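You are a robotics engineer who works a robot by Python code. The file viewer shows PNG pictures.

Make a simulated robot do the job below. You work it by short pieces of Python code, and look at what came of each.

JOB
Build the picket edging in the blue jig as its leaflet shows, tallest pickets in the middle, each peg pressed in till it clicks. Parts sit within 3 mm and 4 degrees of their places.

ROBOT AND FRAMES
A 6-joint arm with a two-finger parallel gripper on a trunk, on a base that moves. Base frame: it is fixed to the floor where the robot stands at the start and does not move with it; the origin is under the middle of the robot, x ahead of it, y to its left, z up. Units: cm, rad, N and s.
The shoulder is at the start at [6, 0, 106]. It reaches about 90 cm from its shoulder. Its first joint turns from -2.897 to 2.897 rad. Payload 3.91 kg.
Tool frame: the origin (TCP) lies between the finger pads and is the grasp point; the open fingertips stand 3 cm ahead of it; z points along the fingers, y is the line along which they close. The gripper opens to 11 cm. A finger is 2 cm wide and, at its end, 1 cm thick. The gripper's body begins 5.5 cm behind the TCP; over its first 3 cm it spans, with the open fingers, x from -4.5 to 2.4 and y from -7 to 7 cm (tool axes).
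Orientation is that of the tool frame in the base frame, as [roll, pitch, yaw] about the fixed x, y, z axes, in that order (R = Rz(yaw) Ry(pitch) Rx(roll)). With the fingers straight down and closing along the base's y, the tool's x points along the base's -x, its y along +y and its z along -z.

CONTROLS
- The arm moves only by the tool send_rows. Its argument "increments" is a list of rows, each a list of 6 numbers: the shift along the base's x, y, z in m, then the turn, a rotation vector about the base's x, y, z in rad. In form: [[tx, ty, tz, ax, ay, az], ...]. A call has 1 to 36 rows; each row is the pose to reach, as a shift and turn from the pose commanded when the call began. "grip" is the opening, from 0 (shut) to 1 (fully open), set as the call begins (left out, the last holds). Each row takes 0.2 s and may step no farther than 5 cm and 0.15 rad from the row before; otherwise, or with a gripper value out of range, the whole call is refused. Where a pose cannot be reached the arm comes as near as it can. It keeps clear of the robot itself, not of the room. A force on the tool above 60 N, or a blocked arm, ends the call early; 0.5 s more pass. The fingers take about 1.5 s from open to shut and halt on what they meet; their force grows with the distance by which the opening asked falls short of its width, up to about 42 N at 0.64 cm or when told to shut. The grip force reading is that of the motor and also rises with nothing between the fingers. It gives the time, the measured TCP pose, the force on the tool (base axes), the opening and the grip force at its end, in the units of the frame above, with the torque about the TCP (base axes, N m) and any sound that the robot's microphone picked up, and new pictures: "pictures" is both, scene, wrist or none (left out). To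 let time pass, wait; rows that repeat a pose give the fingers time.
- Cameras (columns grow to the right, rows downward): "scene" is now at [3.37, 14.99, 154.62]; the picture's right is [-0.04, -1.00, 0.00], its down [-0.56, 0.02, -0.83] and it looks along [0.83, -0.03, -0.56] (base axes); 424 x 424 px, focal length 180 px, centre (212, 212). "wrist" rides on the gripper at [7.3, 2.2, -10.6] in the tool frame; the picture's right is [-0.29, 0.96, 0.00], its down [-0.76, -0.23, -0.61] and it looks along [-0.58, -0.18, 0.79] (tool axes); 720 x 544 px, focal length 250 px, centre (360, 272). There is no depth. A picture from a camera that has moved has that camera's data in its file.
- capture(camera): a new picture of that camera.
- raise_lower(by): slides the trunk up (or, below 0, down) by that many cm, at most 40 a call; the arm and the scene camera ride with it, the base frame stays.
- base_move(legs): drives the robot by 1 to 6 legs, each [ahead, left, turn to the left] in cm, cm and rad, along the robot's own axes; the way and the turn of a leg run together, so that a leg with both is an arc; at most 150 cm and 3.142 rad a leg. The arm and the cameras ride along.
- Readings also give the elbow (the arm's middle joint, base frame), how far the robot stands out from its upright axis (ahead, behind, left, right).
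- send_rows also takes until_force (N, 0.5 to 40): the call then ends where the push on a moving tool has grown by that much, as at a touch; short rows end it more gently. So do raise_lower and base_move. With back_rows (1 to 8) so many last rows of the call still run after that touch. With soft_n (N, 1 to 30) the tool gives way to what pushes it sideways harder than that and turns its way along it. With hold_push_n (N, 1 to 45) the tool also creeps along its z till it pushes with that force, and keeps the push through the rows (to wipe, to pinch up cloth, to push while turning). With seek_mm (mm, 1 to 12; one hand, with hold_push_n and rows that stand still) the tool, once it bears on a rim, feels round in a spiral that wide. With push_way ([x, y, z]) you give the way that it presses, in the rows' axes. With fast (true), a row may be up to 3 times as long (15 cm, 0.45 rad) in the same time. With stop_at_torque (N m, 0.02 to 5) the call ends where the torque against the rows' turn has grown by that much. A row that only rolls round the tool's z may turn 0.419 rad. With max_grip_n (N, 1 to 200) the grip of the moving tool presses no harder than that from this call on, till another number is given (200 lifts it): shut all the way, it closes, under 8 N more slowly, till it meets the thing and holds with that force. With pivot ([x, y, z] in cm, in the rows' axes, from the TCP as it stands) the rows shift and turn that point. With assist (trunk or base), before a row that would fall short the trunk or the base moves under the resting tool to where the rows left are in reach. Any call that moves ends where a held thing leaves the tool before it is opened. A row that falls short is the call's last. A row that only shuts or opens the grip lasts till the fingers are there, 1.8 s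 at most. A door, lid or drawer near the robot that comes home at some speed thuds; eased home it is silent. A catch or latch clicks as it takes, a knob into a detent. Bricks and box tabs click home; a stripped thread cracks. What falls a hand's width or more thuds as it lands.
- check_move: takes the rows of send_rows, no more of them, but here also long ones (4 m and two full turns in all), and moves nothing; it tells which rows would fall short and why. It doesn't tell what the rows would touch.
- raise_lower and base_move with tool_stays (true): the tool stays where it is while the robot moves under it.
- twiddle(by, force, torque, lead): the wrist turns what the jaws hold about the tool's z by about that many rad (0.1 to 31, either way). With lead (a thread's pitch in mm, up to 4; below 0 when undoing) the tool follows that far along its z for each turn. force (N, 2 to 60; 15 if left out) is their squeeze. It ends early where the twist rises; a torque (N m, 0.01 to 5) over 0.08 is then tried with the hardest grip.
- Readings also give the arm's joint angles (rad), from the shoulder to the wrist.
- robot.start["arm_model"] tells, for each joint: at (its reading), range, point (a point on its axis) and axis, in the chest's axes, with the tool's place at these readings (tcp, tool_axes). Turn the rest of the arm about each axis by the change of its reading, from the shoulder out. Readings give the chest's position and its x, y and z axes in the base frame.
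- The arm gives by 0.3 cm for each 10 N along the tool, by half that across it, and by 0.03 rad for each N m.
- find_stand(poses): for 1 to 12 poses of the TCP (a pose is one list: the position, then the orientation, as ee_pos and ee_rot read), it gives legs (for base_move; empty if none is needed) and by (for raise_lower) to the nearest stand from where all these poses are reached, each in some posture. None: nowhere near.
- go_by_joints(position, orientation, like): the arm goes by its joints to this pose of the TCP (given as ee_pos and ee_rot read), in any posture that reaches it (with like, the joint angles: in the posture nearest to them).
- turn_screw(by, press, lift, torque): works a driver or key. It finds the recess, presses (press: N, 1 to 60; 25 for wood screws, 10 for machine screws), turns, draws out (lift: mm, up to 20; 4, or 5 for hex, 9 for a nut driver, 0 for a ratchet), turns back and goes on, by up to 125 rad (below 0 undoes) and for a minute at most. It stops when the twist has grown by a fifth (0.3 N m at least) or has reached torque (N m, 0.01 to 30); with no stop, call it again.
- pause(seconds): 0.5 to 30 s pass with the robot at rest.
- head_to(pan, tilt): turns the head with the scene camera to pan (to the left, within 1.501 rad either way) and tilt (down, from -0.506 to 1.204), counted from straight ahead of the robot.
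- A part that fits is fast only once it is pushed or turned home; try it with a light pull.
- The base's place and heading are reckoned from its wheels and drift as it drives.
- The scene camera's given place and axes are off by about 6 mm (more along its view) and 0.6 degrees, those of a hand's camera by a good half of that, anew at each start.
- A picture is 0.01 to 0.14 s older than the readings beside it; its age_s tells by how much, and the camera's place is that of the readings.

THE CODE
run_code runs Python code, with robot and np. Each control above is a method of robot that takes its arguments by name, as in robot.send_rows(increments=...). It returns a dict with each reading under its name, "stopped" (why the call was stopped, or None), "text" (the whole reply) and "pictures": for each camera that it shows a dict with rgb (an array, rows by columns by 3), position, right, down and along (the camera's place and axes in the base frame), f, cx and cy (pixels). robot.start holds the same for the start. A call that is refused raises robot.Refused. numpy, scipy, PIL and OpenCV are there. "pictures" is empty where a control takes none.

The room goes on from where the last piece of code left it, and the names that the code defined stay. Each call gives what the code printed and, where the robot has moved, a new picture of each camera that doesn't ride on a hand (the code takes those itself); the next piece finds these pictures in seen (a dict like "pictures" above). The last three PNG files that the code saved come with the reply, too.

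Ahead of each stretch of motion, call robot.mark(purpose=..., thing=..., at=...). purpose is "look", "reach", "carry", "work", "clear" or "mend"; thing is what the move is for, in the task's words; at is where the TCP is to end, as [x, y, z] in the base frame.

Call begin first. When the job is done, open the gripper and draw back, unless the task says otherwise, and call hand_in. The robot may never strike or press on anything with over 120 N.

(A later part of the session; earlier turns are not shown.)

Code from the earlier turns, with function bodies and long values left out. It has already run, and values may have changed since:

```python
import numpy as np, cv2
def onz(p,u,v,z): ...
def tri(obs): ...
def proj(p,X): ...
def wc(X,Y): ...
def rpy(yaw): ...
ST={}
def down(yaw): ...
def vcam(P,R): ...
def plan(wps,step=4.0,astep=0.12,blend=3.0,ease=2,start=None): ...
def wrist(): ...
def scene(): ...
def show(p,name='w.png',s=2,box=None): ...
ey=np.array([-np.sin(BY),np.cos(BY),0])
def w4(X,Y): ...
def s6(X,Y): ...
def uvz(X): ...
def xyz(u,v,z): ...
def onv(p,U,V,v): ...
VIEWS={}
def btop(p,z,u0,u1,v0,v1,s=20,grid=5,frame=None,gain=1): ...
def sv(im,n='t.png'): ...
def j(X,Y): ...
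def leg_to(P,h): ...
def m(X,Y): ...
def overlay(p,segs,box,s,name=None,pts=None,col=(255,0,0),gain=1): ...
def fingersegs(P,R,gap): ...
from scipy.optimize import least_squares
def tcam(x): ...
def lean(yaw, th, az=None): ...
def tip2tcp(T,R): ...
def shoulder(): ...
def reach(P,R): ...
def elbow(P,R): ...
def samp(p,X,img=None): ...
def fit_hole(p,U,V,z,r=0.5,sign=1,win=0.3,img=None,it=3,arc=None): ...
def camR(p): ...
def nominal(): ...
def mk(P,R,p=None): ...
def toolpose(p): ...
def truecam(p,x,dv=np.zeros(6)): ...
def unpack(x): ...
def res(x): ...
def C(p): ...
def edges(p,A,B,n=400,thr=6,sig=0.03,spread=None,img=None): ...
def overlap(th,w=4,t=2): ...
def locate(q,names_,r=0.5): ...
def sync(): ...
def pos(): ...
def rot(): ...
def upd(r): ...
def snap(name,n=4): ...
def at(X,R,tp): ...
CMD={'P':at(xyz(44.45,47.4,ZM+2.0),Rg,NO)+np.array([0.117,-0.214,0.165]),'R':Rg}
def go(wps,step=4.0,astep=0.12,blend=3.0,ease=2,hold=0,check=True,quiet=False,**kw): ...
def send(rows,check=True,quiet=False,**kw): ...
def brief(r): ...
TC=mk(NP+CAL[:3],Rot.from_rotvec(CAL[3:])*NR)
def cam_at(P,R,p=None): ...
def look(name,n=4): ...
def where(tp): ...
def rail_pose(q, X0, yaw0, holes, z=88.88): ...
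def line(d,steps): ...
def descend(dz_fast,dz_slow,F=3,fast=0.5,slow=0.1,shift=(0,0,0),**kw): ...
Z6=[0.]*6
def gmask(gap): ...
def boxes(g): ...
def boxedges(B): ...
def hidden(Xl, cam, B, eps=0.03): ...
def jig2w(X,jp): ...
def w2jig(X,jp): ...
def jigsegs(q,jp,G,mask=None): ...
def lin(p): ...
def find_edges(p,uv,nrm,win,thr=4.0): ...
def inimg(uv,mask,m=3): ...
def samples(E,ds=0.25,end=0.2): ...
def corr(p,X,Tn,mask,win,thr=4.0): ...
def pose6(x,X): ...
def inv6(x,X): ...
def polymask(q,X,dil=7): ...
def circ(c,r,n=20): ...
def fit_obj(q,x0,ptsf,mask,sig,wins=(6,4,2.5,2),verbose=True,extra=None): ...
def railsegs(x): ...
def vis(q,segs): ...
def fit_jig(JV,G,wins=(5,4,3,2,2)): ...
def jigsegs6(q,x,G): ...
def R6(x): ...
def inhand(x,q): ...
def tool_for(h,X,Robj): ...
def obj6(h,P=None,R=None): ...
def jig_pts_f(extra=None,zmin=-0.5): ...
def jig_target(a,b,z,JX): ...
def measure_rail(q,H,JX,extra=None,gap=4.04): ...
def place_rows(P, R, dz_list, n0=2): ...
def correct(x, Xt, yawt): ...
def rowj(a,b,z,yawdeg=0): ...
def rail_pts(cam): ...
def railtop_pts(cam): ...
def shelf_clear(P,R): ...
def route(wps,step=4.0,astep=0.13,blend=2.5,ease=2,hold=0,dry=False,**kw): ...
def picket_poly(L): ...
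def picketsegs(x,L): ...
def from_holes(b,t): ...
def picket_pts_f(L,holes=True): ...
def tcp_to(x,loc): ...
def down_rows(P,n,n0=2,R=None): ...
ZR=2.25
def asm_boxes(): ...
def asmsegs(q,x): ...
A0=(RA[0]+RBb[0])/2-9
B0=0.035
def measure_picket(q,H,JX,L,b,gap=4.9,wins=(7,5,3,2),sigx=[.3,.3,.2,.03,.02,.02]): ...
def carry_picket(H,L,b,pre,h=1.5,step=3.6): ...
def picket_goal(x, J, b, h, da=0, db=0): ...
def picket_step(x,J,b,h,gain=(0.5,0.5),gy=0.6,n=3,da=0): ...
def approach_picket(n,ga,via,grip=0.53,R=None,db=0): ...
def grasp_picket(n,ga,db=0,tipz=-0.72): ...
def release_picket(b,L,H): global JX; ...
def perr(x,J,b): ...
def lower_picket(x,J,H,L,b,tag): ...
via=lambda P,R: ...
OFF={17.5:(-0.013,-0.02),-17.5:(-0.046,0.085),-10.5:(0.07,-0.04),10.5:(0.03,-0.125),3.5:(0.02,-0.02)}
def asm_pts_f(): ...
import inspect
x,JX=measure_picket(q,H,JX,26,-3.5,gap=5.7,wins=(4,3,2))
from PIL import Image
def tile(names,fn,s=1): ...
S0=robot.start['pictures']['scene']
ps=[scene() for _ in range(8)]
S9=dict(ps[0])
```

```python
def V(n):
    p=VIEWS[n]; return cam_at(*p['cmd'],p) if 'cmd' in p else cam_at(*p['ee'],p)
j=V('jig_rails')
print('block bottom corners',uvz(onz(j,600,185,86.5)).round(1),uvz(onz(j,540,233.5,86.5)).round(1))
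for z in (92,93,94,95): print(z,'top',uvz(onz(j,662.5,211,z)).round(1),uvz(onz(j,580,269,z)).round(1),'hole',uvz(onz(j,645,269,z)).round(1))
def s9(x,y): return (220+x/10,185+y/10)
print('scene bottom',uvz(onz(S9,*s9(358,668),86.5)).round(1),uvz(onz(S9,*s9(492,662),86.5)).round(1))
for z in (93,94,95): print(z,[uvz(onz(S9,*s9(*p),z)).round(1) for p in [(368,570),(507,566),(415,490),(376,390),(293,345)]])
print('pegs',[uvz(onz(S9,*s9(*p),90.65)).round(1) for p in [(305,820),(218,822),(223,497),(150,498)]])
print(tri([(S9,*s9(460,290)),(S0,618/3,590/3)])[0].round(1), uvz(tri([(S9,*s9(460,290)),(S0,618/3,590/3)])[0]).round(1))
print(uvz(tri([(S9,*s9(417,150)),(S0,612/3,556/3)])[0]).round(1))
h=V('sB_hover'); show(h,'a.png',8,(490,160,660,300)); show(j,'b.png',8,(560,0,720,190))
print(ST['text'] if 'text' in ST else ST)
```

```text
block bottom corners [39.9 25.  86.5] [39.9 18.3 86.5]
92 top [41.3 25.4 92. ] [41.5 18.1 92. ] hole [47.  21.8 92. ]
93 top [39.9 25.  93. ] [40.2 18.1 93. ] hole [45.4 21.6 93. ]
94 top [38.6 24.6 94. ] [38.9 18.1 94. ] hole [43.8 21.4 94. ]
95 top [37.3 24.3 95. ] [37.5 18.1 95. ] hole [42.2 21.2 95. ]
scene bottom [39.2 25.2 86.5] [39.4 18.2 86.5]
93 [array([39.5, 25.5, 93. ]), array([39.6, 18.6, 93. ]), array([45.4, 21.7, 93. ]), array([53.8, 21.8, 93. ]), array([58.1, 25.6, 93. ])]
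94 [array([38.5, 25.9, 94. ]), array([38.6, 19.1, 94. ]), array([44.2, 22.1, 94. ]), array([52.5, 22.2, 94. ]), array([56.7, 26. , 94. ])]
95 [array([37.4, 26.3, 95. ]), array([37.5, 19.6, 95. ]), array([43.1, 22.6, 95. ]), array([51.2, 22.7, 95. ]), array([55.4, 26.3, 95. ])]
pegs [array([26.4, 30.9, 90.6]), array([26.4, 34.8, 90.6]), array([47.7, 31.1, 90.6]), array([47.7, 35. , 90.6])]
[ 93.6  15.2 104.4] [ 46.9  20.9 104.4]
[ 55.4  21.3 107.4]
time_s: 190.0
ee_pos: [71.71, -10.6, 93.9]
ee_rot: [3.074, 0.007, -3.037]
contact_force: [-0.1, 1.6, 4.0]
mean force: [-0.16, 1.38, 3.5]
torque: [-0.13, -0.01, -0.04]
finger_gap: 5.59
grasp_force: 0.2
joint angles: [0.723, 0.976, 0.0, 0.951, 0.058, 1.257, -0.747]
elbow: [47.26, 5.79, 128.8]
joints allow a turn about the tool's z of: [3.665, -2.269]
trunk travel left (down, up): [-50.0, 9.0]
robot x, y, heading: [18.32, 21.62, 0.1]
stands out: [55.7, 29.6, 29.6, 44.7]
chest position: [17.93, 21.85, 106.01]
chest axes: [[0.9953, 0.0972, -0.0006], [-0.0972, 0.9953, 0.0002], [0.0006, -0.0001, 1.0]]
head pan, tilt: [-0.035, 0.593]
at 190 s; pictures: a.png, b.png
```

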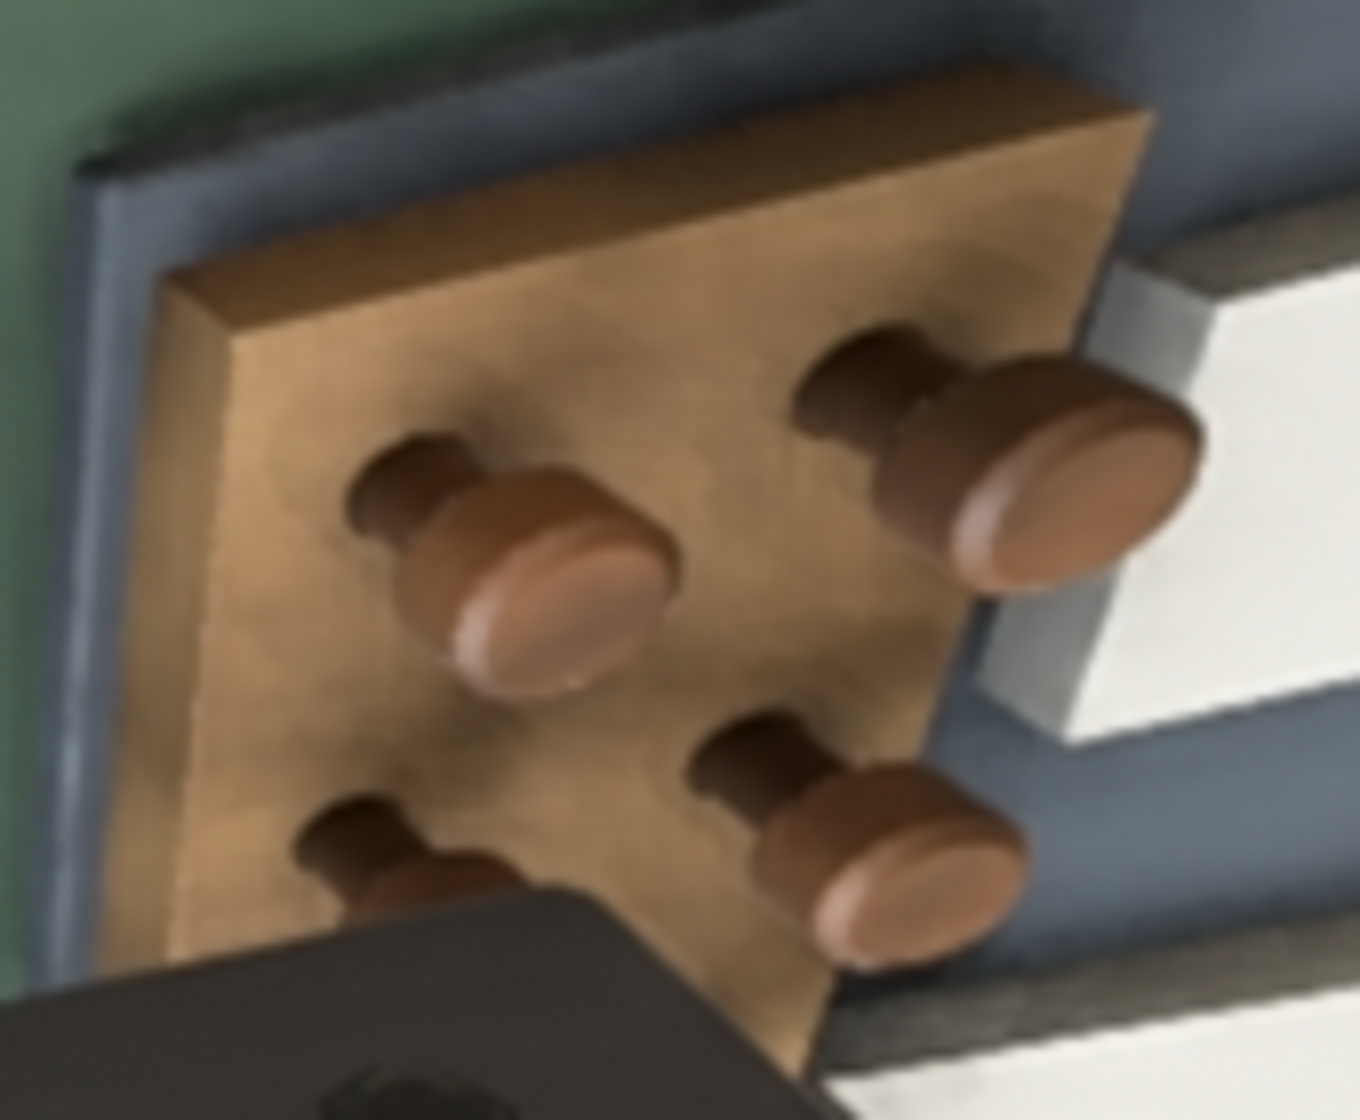

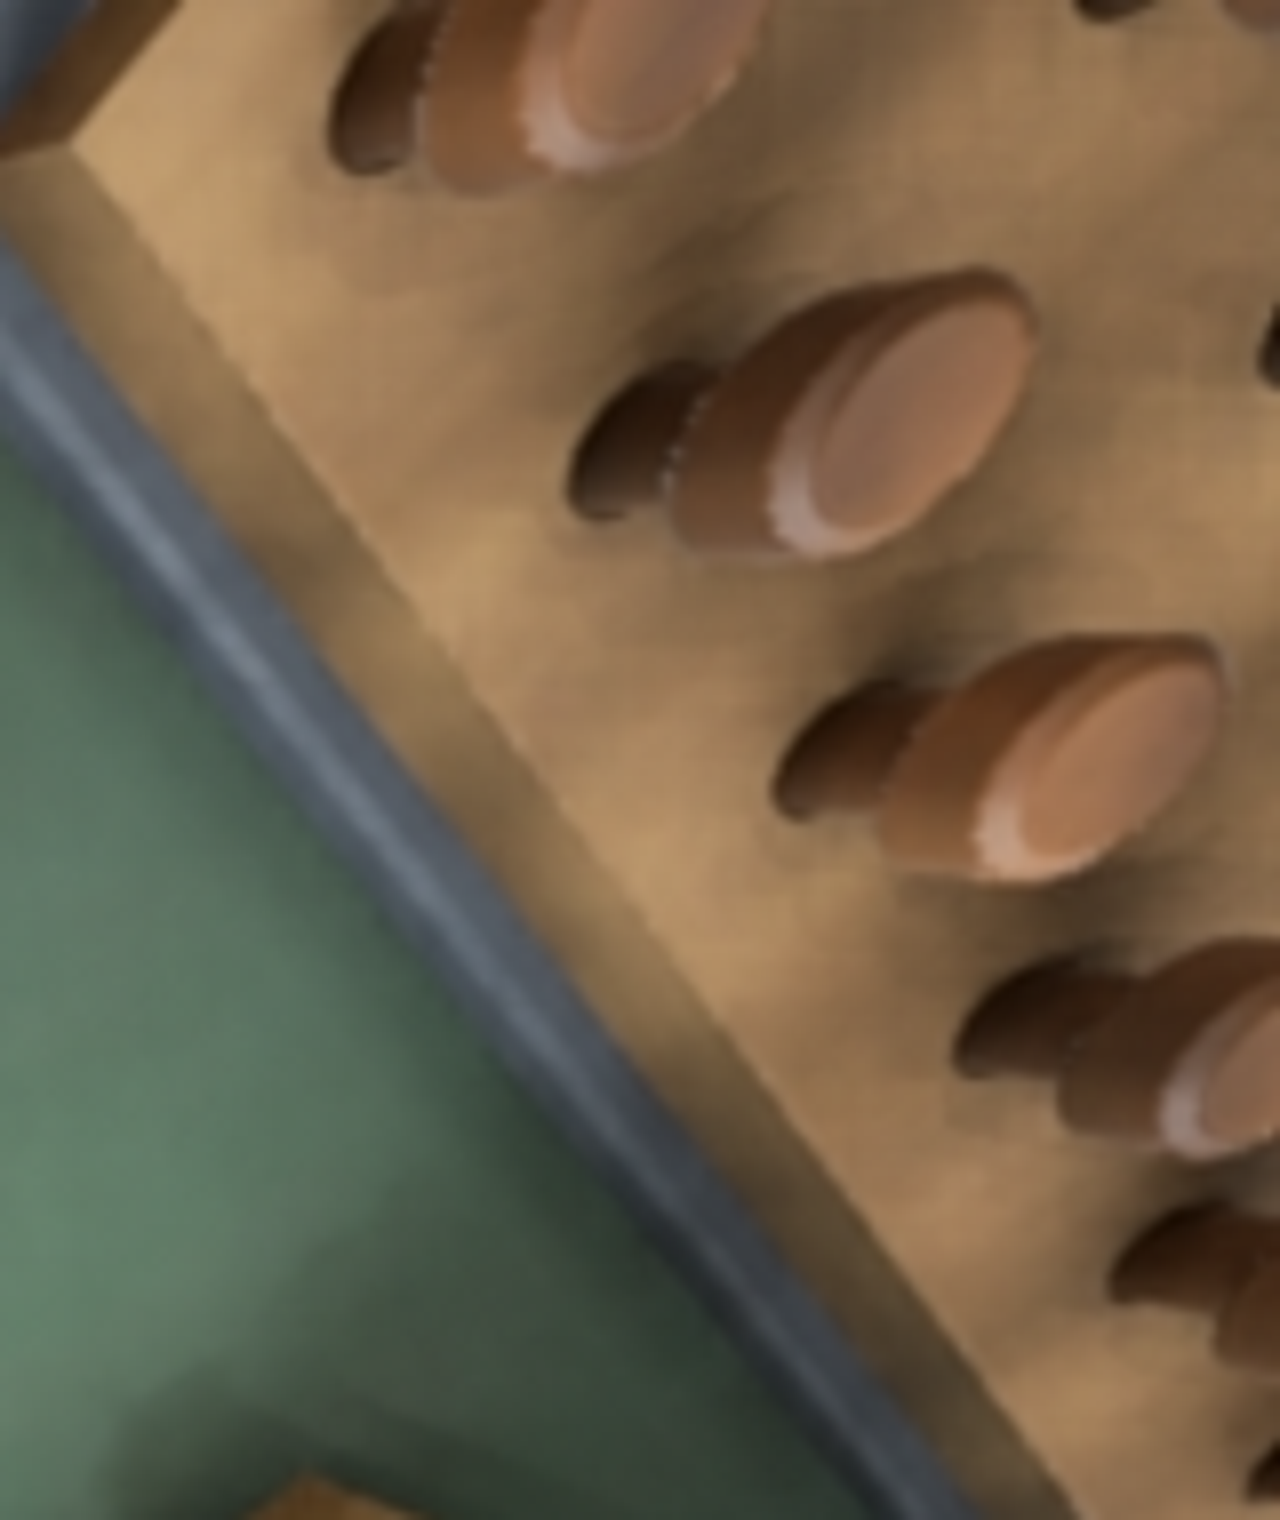

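```python
RP=down(np.radians(5.2-90))
P0=CMD['P'].copy(); zt=CMD['R'].apply([0,0,1])
r=go([(P0-2.6*zt,None)],step=1.6,ease=1)
G=xyz(26.6,30.8,95.0)
robot.mark(purpose='reach',thing='peg',at=list(G+[0,0,-2]))
r=route([(xyz(23.2,2,98.0),lean(np.radians(-8),0)),(xyz(26.4,28.5,97.6),down(np.radians(-80))),(G,RP)],grip=0.26)
q=look('p1_pre'); show(q,'w.png',2)
```

```text
t 191.0 F [0.1, -0.3, 0.2] T [0.02, -0.02, 0.0] gap 5.65 gf 0.0 stopped None
    uvz [22.92 -3.28 96.5 ] err [ 0.11 -0.17  0.08] [ 0.0009 -0.0042  0.0007]
  rows 15 shelf clearance 20.2 max reach 59.5
t 194.8 F [0.3, 0.3, 0.6] T [-0.02, 0.0, 0.02] gap 2.84 gf 0.2 stopped None
    uvz [26.42 30.61 95.17] err [-0.17 -0.21  0.17] [-0.0045  0.0001  0.0014]
at 195 s; pictures: scene, w.png
```

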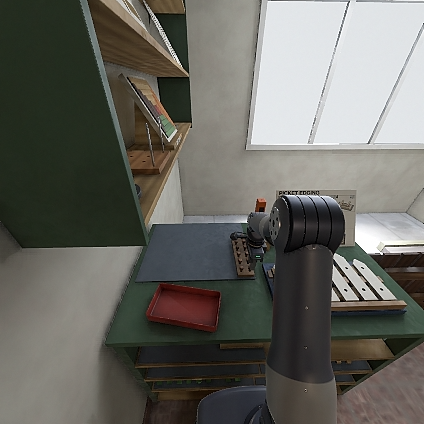

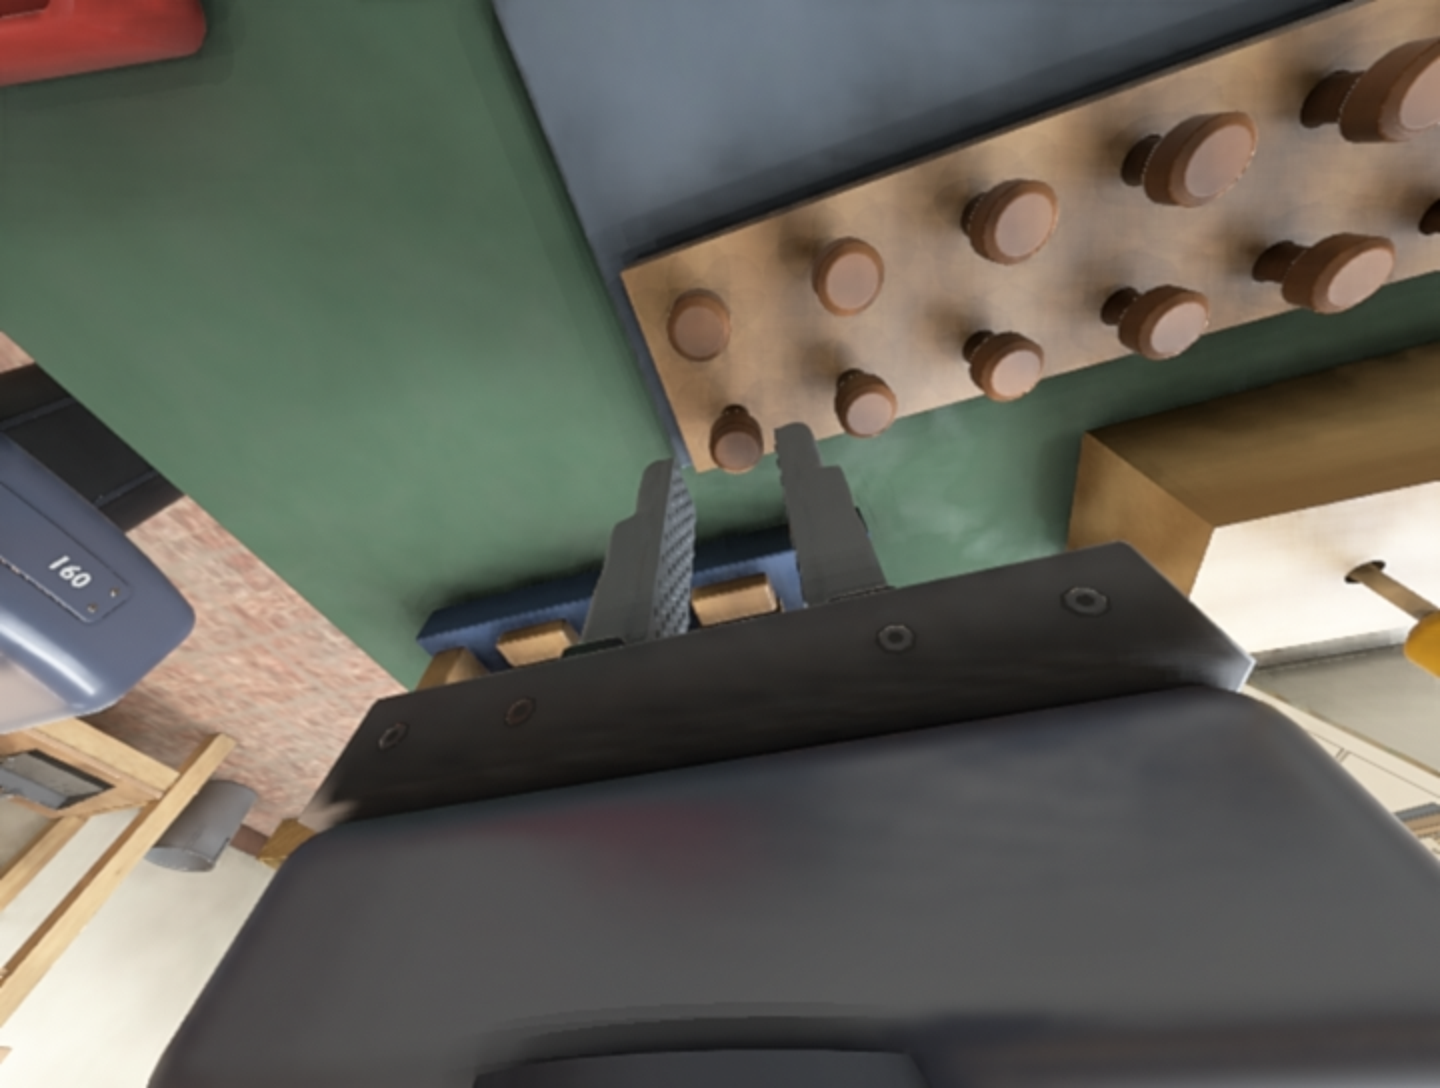

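```python
qp=q
for nm,obs in dict(R1=[(q,737/2,449/2),(h,490+578/8,160+620/8)],L1=[(q,699/2,329/2),(h,490+1092/8,160+503/8)],L2=[(q,849/2,279/2),(h,490+935/8,160+897/8)],R2=[(q,870/2,412/2),(j,560+922/8,412/8)],R3=[(q,1014/2,373/2),(j,560+1115/8,757/8)]).items():
    X,e=tri(obs); print(nm,uvz(X).round(2),np.round(e,2))
show(q,'a.png',8,(300,100,480,250)); show(q,'b.png',8,(530,20,720,190))
```

```text
R1 [26.92 30.8  90.74] [0.12 0.12]
L1 [26.85 34.61 90.74] [0.09 0.09]
L2 [30.99 34.66 90.74] [0.12 0.12]
R2 [31.   30.91 90.67] [0.04 0.04]
R3 [35.13 30.94 90.68] [0.04 0.04]
at 195 s; pictures: a.png, b.png
```

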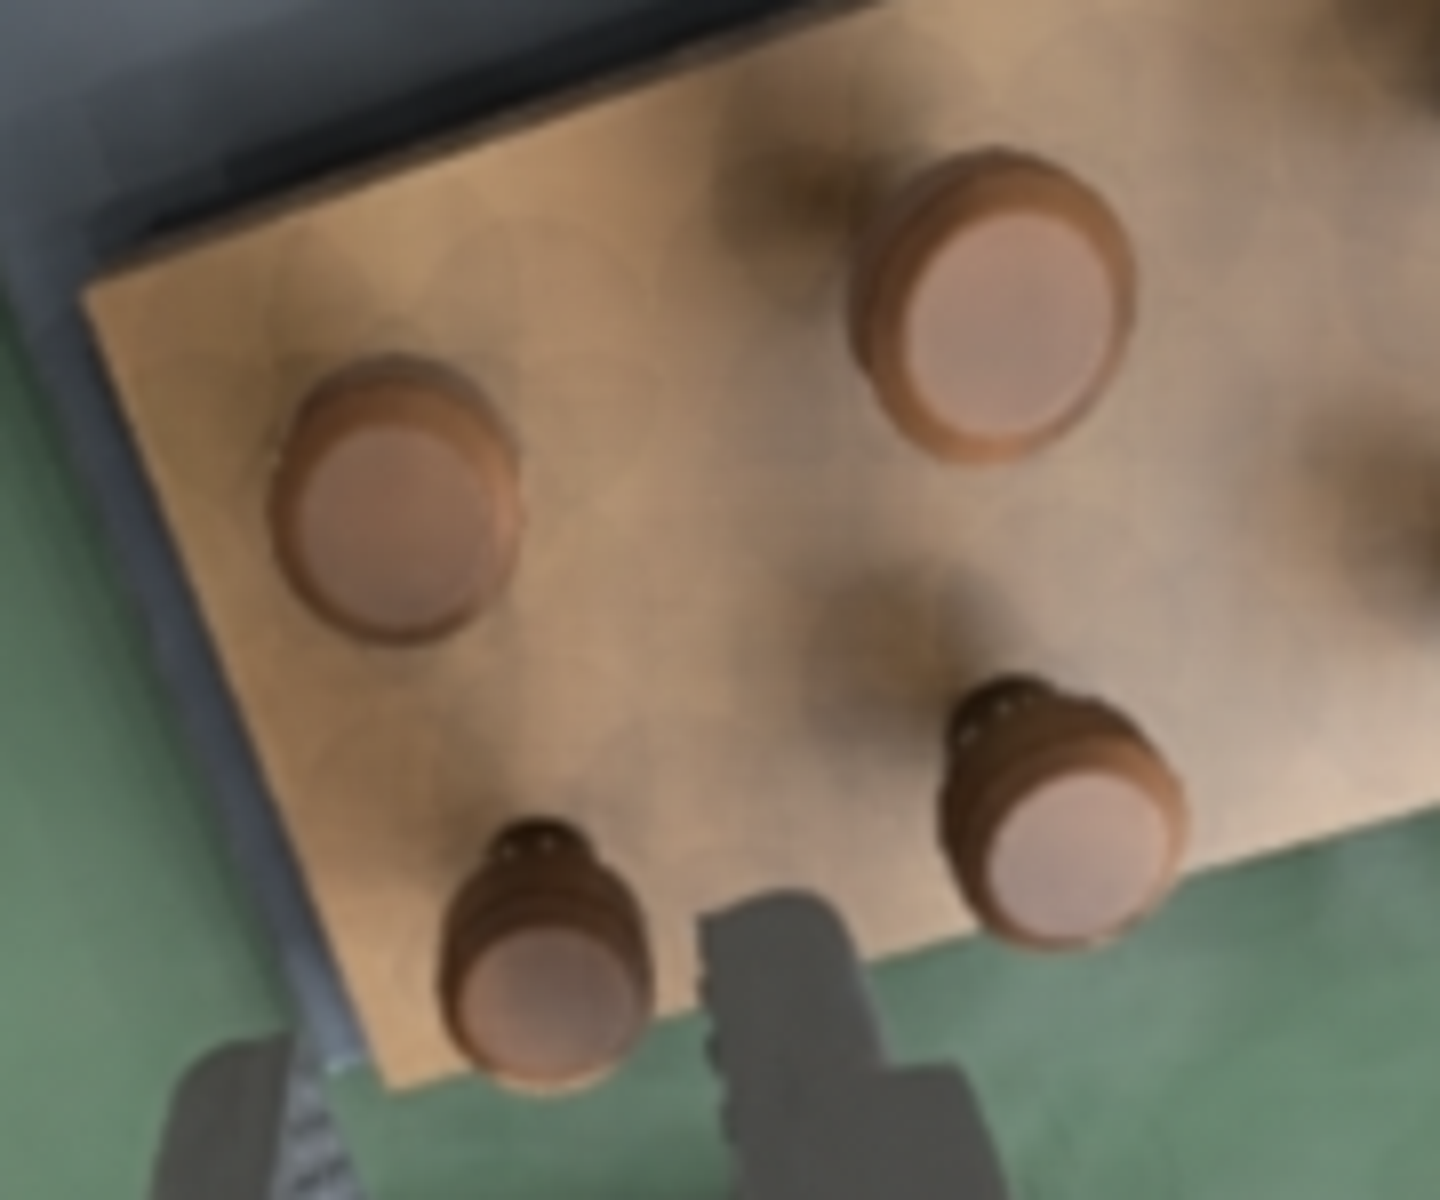

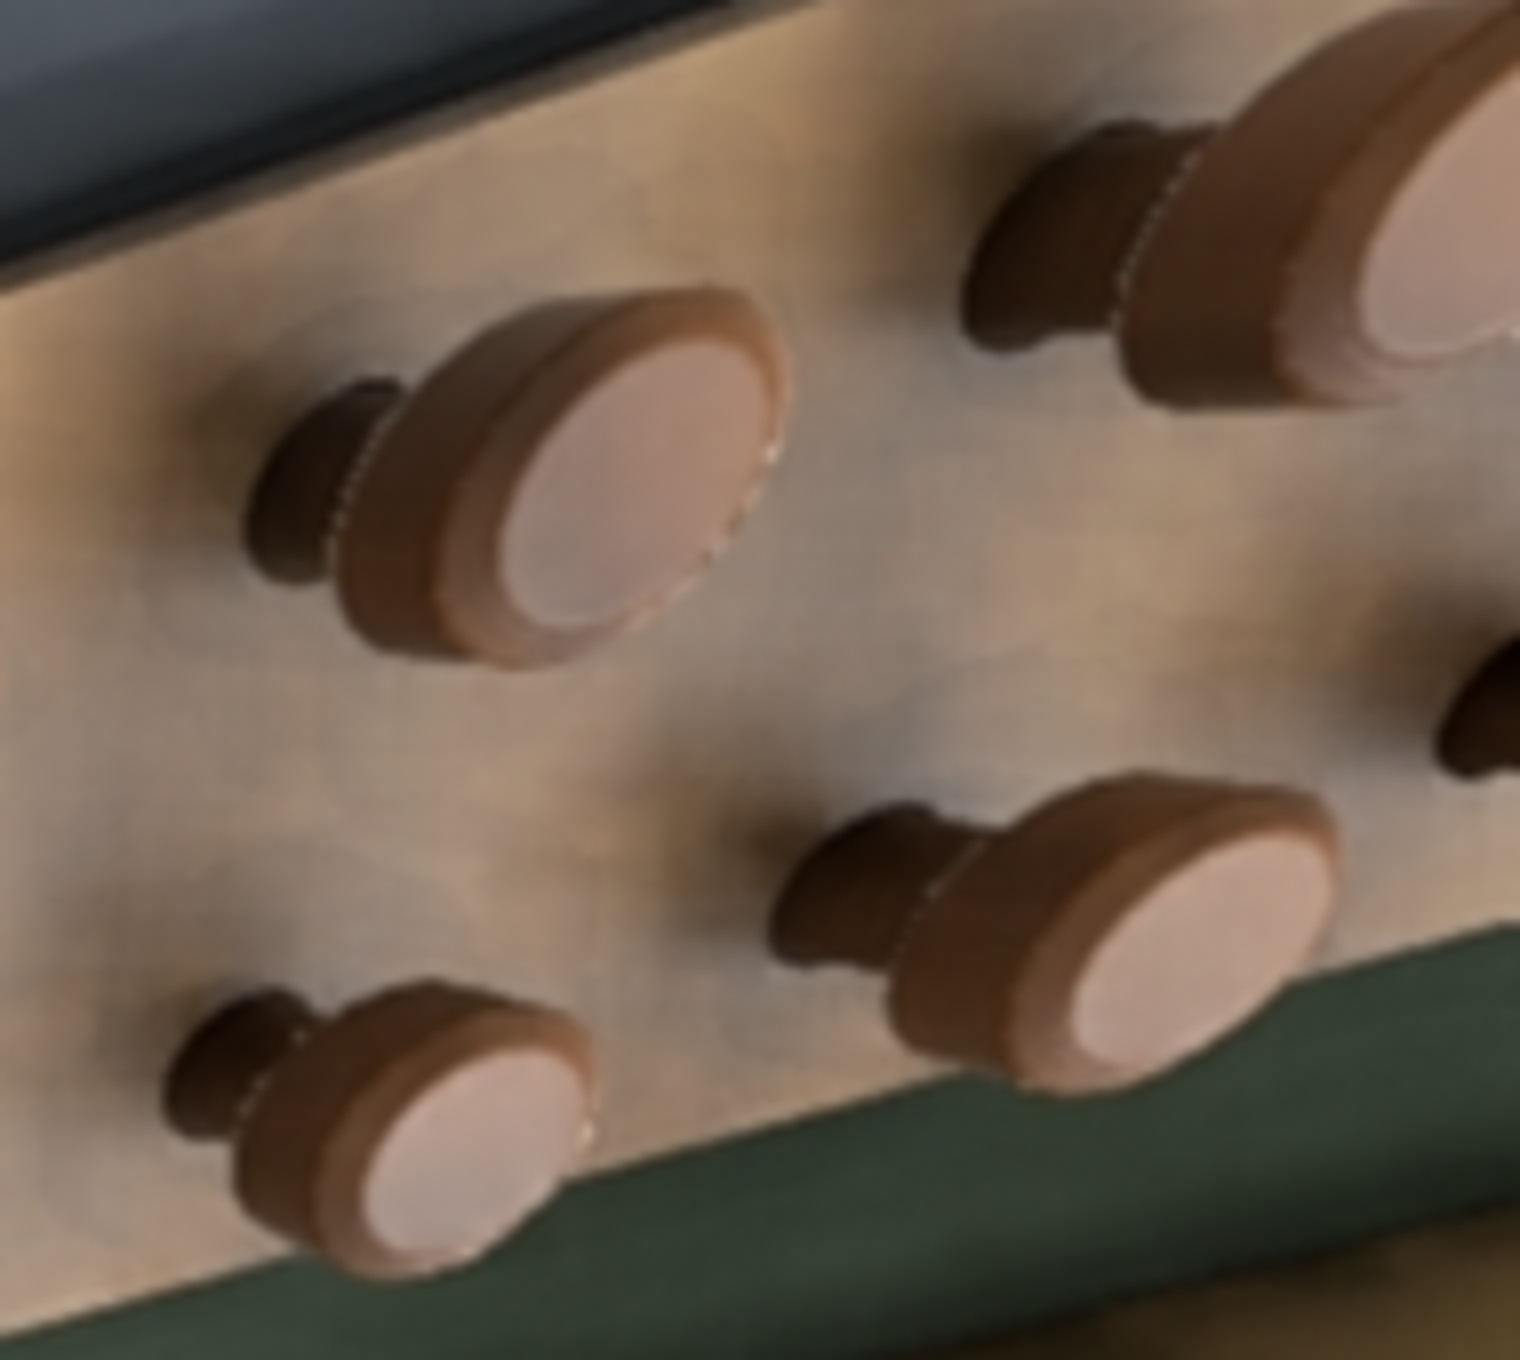

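```python
PM=dict(rt=0.72,rh=0.93,ch=0.21,hh=1.0,rs=0.46,ze=2.5,ro=0.53,Ls=2.6)
def arc(r,z,a0,a1,n):
    an=np.linspace(a0,a1,n); return np.c_[r*np.cos(an),r*np.sin(an),np.full(n,z)],np.c_[-np.sin(an),np.cos(an),np.zeros(n)]
def pegsil(cam,M,hole=True,shaft=None):
    """visible edges of a peg (origin: head top centre) seen from cam (peg frame); list of (X,T)"""
    az=np.arctan2(cam[1],cam[0]); d=np.hypot(cam[0],cam[1]); out=[]
    out.append(arc(M['rt'],0,az-2.0,az+2.0,24))
    sl=d/cam[2]
    out.append(arc(M['rh'],-M['ch'],az+1.6,az+(2.3 if sl>0.5 else np.pi),8)); out.append(arc(M['rh'],-M['ch'],az-1.6,az-(2.3 if sl>0.5 else np.pi),8))
    if sl>0.3:
        out.append(arc(M['rh'],-M['ch'],az-1.0,az+1.0,8))
        ta=np.arccos(M['rh']/d)
        out.append(arc(M['rh'],-M['hh'],az-ta,az-0.75,6)); out.append(arc(M['rh'],-M['hh'],az+ta,az+0.75,6))
        if sl>0.6:
            for s_ in(1,-1):
                z=np.linspace(-M['ch']-0.15,-M['hh']+0.15,4); out.append((np.c_[np.full(4,M['rh']*np.cos(az+s_*ta)),np.full(4,M['rh']*np.sin(az+s_*ta)),z],np.tile([0,0,1.],(4,1))))
        if hole: out.append(arc(M['ro'],-M['ze'],az-1.3,az+1.3,12))
    return out
def pegpts(M,**kw):
    def f(cam):
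        o=pegsil(cam,M,**kw); X=np.concatenate([a for a,b in o]); return X,np.concatenate([b for a,b in o]),np.zeros(len(X))
    return f
def pegsegs(q,x,M,**kw): return [pose6(x,a) for a,b in pegsil(inv6(x,q['position']),M,**kw)]
PEG={}
for i in range(6):
    PEG['R%d'%(i+1)]=np.r_[xyz(26.8+4.17*i,30.85+0.02*i,90.7),0,0,0]; PEG['L%d'%(i+1)]=np.r_[xyz(26.8+4.17*i,34.65+0.02*i,90.7),0,0,0]
use=['R1','R2','R3','R4','R5','L1','L2','L3','L4','L5']; mk_=gmask(2.84)
keys=['rt','rh','ch','hh','ze','ro']
for win in (5,4,3,2,1.5,1.5):
    data=[]
    for n in use:
        xx=PEG[n]; cam=inv6(xx,q['position']); X,T,_=pegpts(PM)(cam); Xw=pose6(xx,X); k,uv,nn,w=corr(q,Xw,pose6(xx,X+T)-Xw,mk_,win); data.append((cam,k,uv,nn,w))
    def unp(y):
        M=dict(PM); M.update(zip(keys,y[:6])); return M,[np.r_[y[6+4*i:8+4*i],90.7,0,y[8+4*i:10+4*i]] for i in range(len(use))]
    def f(y):
        M,xs=unp(y); rs=[]
        for xx,(cam,k,uv,nn,w) in zip(xs,data):
            rs.append(((proj(q,pose6(xx,pegpts(M)(cam)[0][k]))-uv)*nn).sum(1)*w/0.3); rs.append(xx[4:]/0.02)
        return np.concatenate(rs)
    y0=np.r_[[PM[k] for k in keys],np.concatenate([PEG[n][[0,1,4,5]] for n in use])]
    s=least_squares(f,y0,loss='soft_l1'); PM,xs=unp(s.x); PEG.update(zip(use,xs))
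print({k:round(v,3) for k,v in PM.items()},np.median(np.abs(s.fun))*0.3)
for n in use: print(n,uvz(PEG[n][:3]).round(2),np.degrees(PEG[n][4:]).round(1))
overlay(q,sum([pegsegs(q,PEG[n],PM) for n in use],[]),(320,10,720,250),4,'w.png')
```

```text
{'rt': np.float64(0.66), 'rh': np.float64(0.878), 'ch': np.float64(0.155), 'hh': np.float64(1.048), 'rs': 0.46, 'ze': np.float64(2.472), 'ro': np.float64(0.549), 'Ls': 2.6} 0.12125152932026192
R1 [26.8 30.8 90.7] [0. 0.]
R2 [31.   30.84 90.7 ] [ 0.7 -0. ]
R3 [35.2  30.89 90.7 ] [0.7 0.2]
R4 [39.41 30.95 90.7 ] [0.6 0.6]
R5 [43.61 31.   90.7 ] [0.5 1. ]
L1 [26.74 34.58 90.7 ] [ 1.6 -0.1]
L2 [30.95 34.63 90.7 ] [1.7 0.6]
L3 [35.17 34.69 90.7 ] [0.8 0.7]
L4 [39.37 34.74 90.7 ] [0.7 1.1]
L5 [43.59 34.8  90.7 ] [0.5 1.3]
at 195 s; pictures: w.png
```

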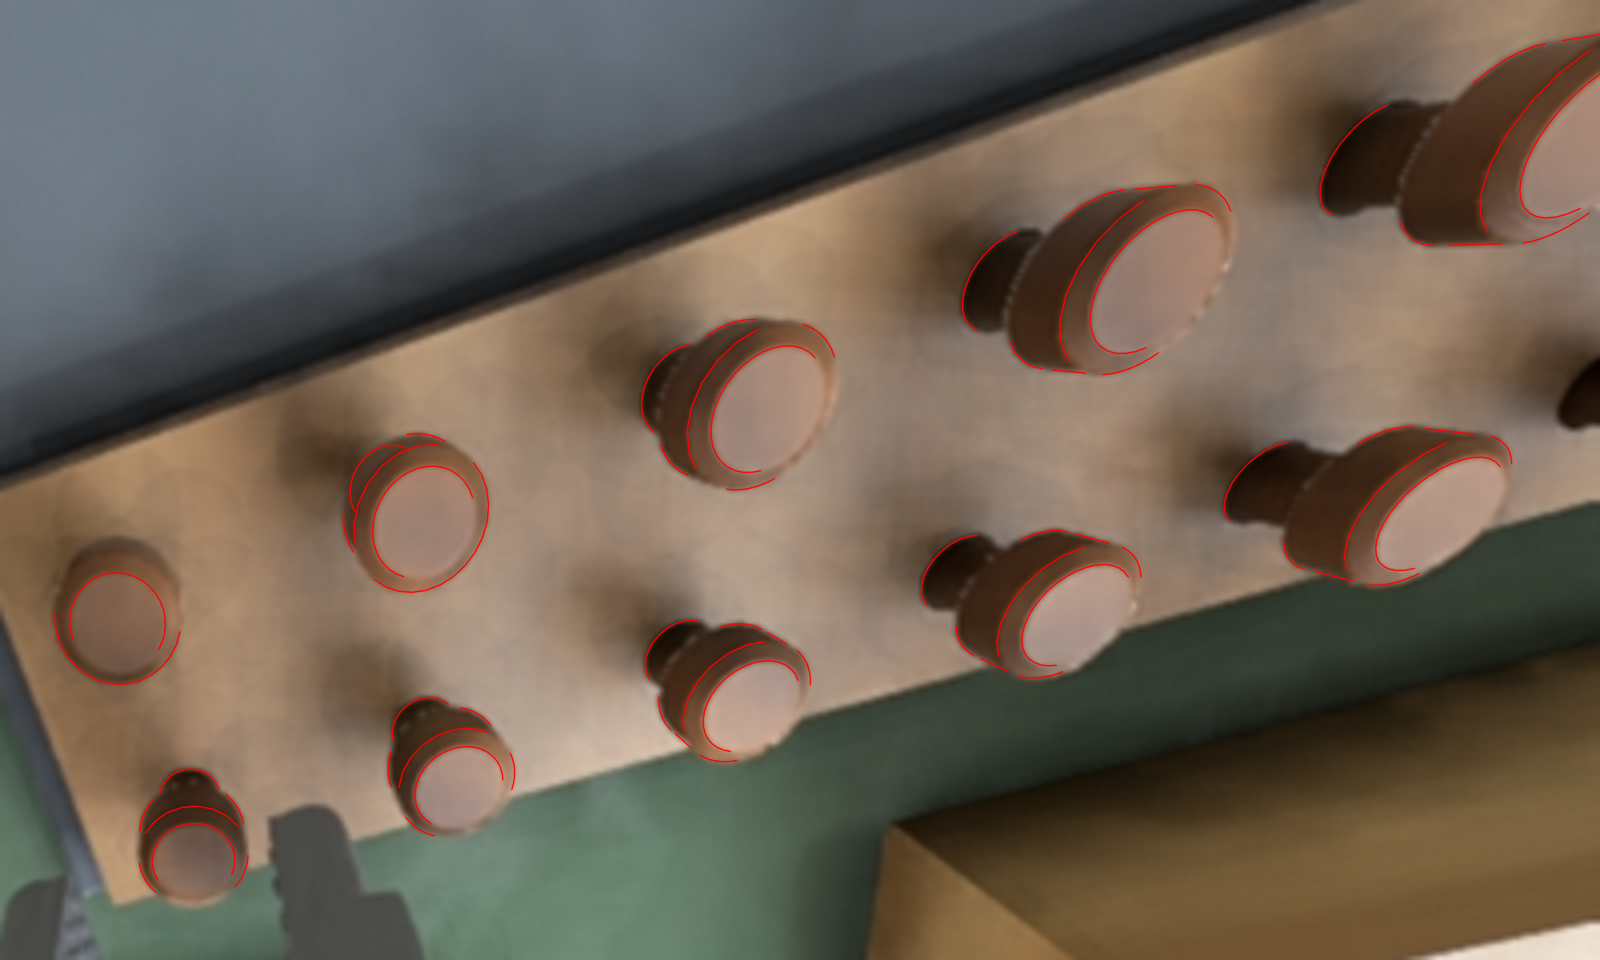

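```python
for c in 'RL':
    PEG[c+'6']=np.r_[2*PEG[c+'5'][:3]-PEG[c+'4'][:3],0,0,0]
for n in PEG: PEG[n][3:]=0
G=PEG['R1'][:3]+[0,0,2.35]
robot.mark(purpose='reach',thing='peg',at=list(G))
r=send(down_rows(G,3,2),until_force=5)
q=look('p1_in')
def fitpeg(q,x0,gap,sig=(.3,.3,.05,1e-4,.01,.01),wins=(5,3,2,1.5),**kw):
    x_=fit_obj(q,x0,pegpts(PM,**kw),gmask(gap),np.array(sig),wins=wins,verbose=False)
    P,R=q['ee']; print('  peg in tool frame',R.inv().apply(x_[:3]-P).round(3),'tilt',np.degrees(x_[4:]).round(1)); return x_
xp=fitpeg(q,PEG['R1'],2.84)
overlay(q,pegsegs(q,xp,PM),(310,190,450,310),8,'w.png')
```

```text
t 196.0 F [0.3, 0.0, -0.1] T [0.01, 0.01, -0.04] gap 2.84 gf 0.1 stopped None
    uvz [26.72 30.68 93.03] err [-0.07 -0.12 -0.02] [-0.0055 -0.0001  0.001 ]
  peg in tool frame [-0.083 -0.014  2.345] tilt [0.3 0. ]
at 196 s; pictures: scene, w.png
```

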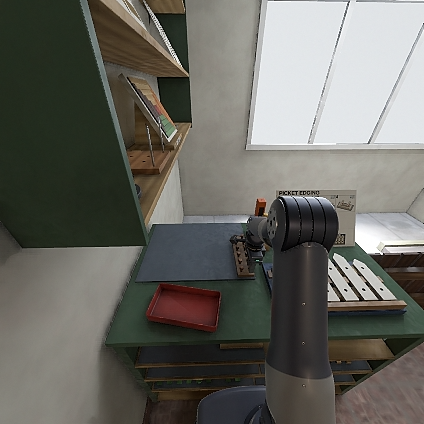

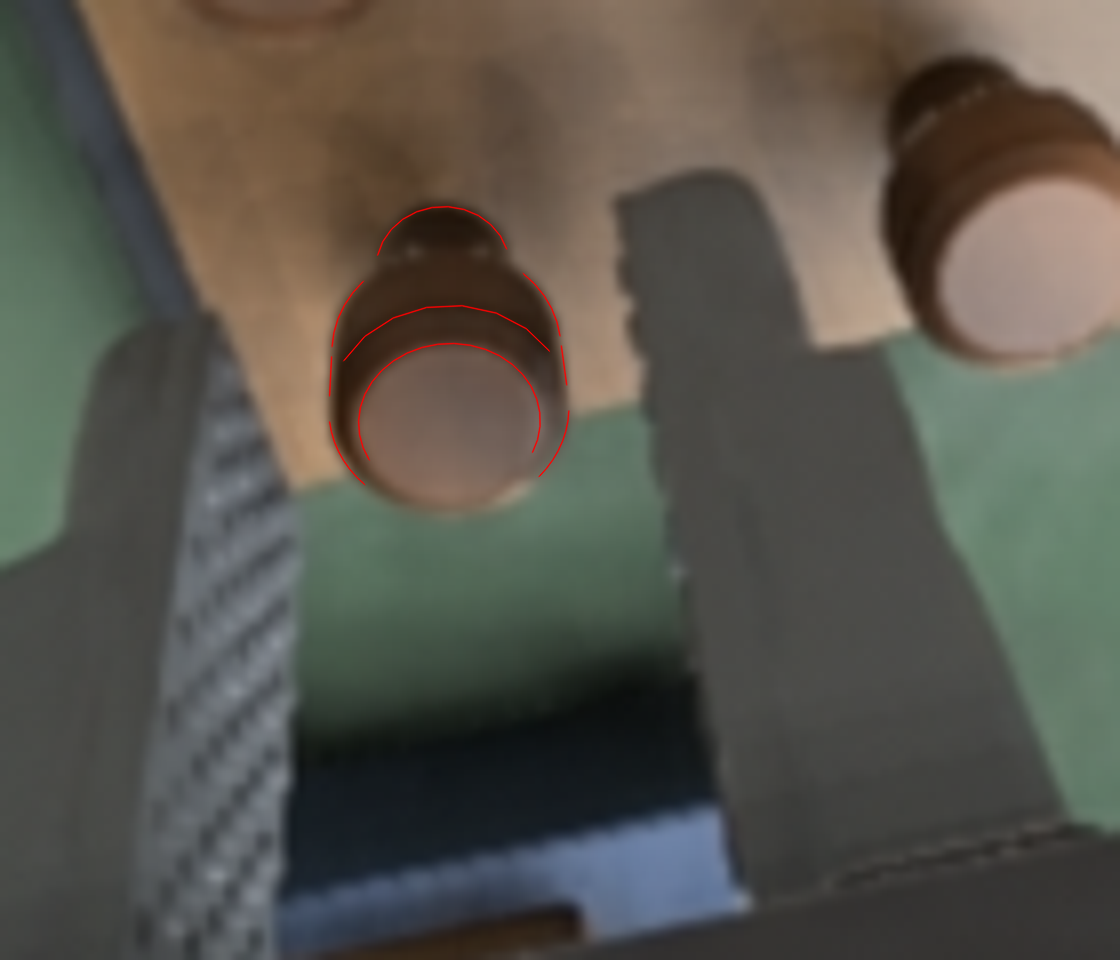

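```python
for z in (2.8,3.0,3.2): print(z,proj(TC,np.array([[1,1.42,z],[1,-1.42,z],[0.9,1.42,z],[0.9,-1.42,z]])).round(1).tolist())
r=send([Z6],grip=0.0,max_grip_n=200)
q=look('p1_grip'); xp=fitpeg(q,xp,1.7)
overlay(q,pegsegs(q,xp,PM),(310,190,450,310),8,'w.png'); print(r['text'])
```

```text
2.8 [[385.3, 216.4], [337.6, 229.6], [385.7, 218.0], [338.2, 231.1]]
3.0 [[385.0, 214.9], [337.8, 228.0], [385.4, 216.4], [338.4, 229.4]]
3.2 [[384.7, 213.4], [338.1, 226.4], [385.1, 215.0], [338.6, 227.9]]
t 196.5 F [-0.1, 0.0, 0.2] T [-0.02, -0.04, -0.01] gap 1.64 gf 41.8 stopped None
    mean force: [-0.07, -0.08, 0.33]
    uvz [26.7  30.72 93.07] err [-0.09 -0.08  0.02] [-0.006   0.001   0.0011]
  peg in tool frame [-6.600e-02 -1.000e-03  2.339e+00] tilt [ 0.6 -0.3]
time_s: 196.5
ee_pos: [72.74, 23.29, 92.87]
ee_rot: [-3.138, 0.009, 1.665]
contact_force: [-0.1, 0.0, 0.2]
mean force: [-0.07, -0.08, 0.33]
torque: [-0.02, -0.04, -0.01]
finger_gap: 1.64
grasp_force: 41.8
joint angles: [0.079, 0.747, 0.0, 1.412, -0.007, 0.983, 1.499]
elbow: [46.61, 22.78, 134.79]
joints allow a turn about the tool's z of: [1.396, -4.363]
trunk travel left (down, up): [-50.0, 9.0]
robot x, y, heading: [18.32, 21.61, 0.1]
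stands out: [60.4, 29.6, 29.6, 29.6]
chest position: [18.02, 21.92, 105.78]
chest axes: [[0.9953, 0.0971, -0.0009], [-0.0971, 0.9953, -0.0004], [0.0009, 0.0004, 1.0]]
head pan, tilt: [-0.035, 0.593]
at 197 s; pictures: scene, w.png
```

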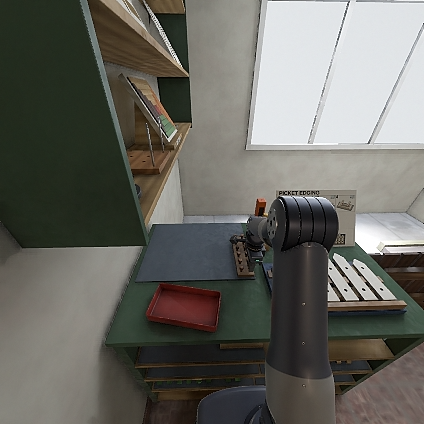

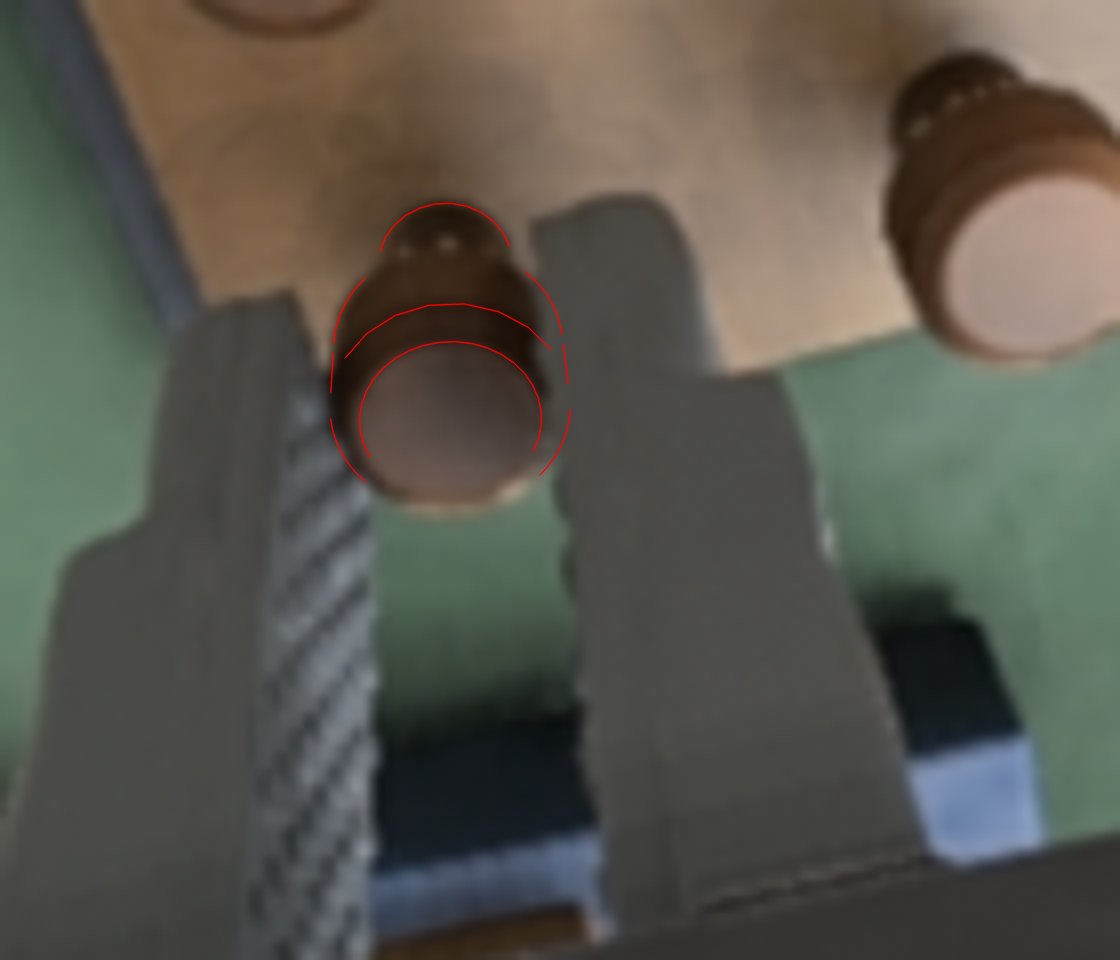

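```python
JX[3]=np.radians(5.55); JX[4:]=0; JX[:3]=xyz(19.82,0.62,88.08)
def holepos(a,b,J=None):
    J=JX if J is None else J
    return pose6(J,np.array([A0+9+a+OFF[b][0],B0+b+OFF[b][1],ZR+1.2]))
HP=inhand(xp,q)
Hh=holepos(-5,-17.5); print(uvz(Hh))
T=Hh+[0,0,4.6]-RP.apply(HP[0])
robot.mark(purpose='carry',thing='peg',at=list(T))
P0=CMD['P'].copy()
r=route([(P0+[0,0,6.3],None),(T+[0,0,0.9]+3*ey,None),(T,RP)],blend=2.0,ease=3)
q=look('p1_hover'); show(q,'a.png',2); show(q,'w.png',10,(320,180,430,290))
```

```text
[ 14.97193204 -16.8249538   91.53      ]
  rows 17 shelf clearance 20.2 max reach 64.2
t 200.9 F [-0.3, 0.2, -0.4] T [-0.03, -0.02, -0.03] gap 1.64 gf 42.1 stopped None
    uvz [ 15.   -17.03  98.44] err [ 0.05 -0.27 -0.03] [-0.0061  0.0002  0.0018]
at 201 s; pictures: scene, a.png, w.png
```

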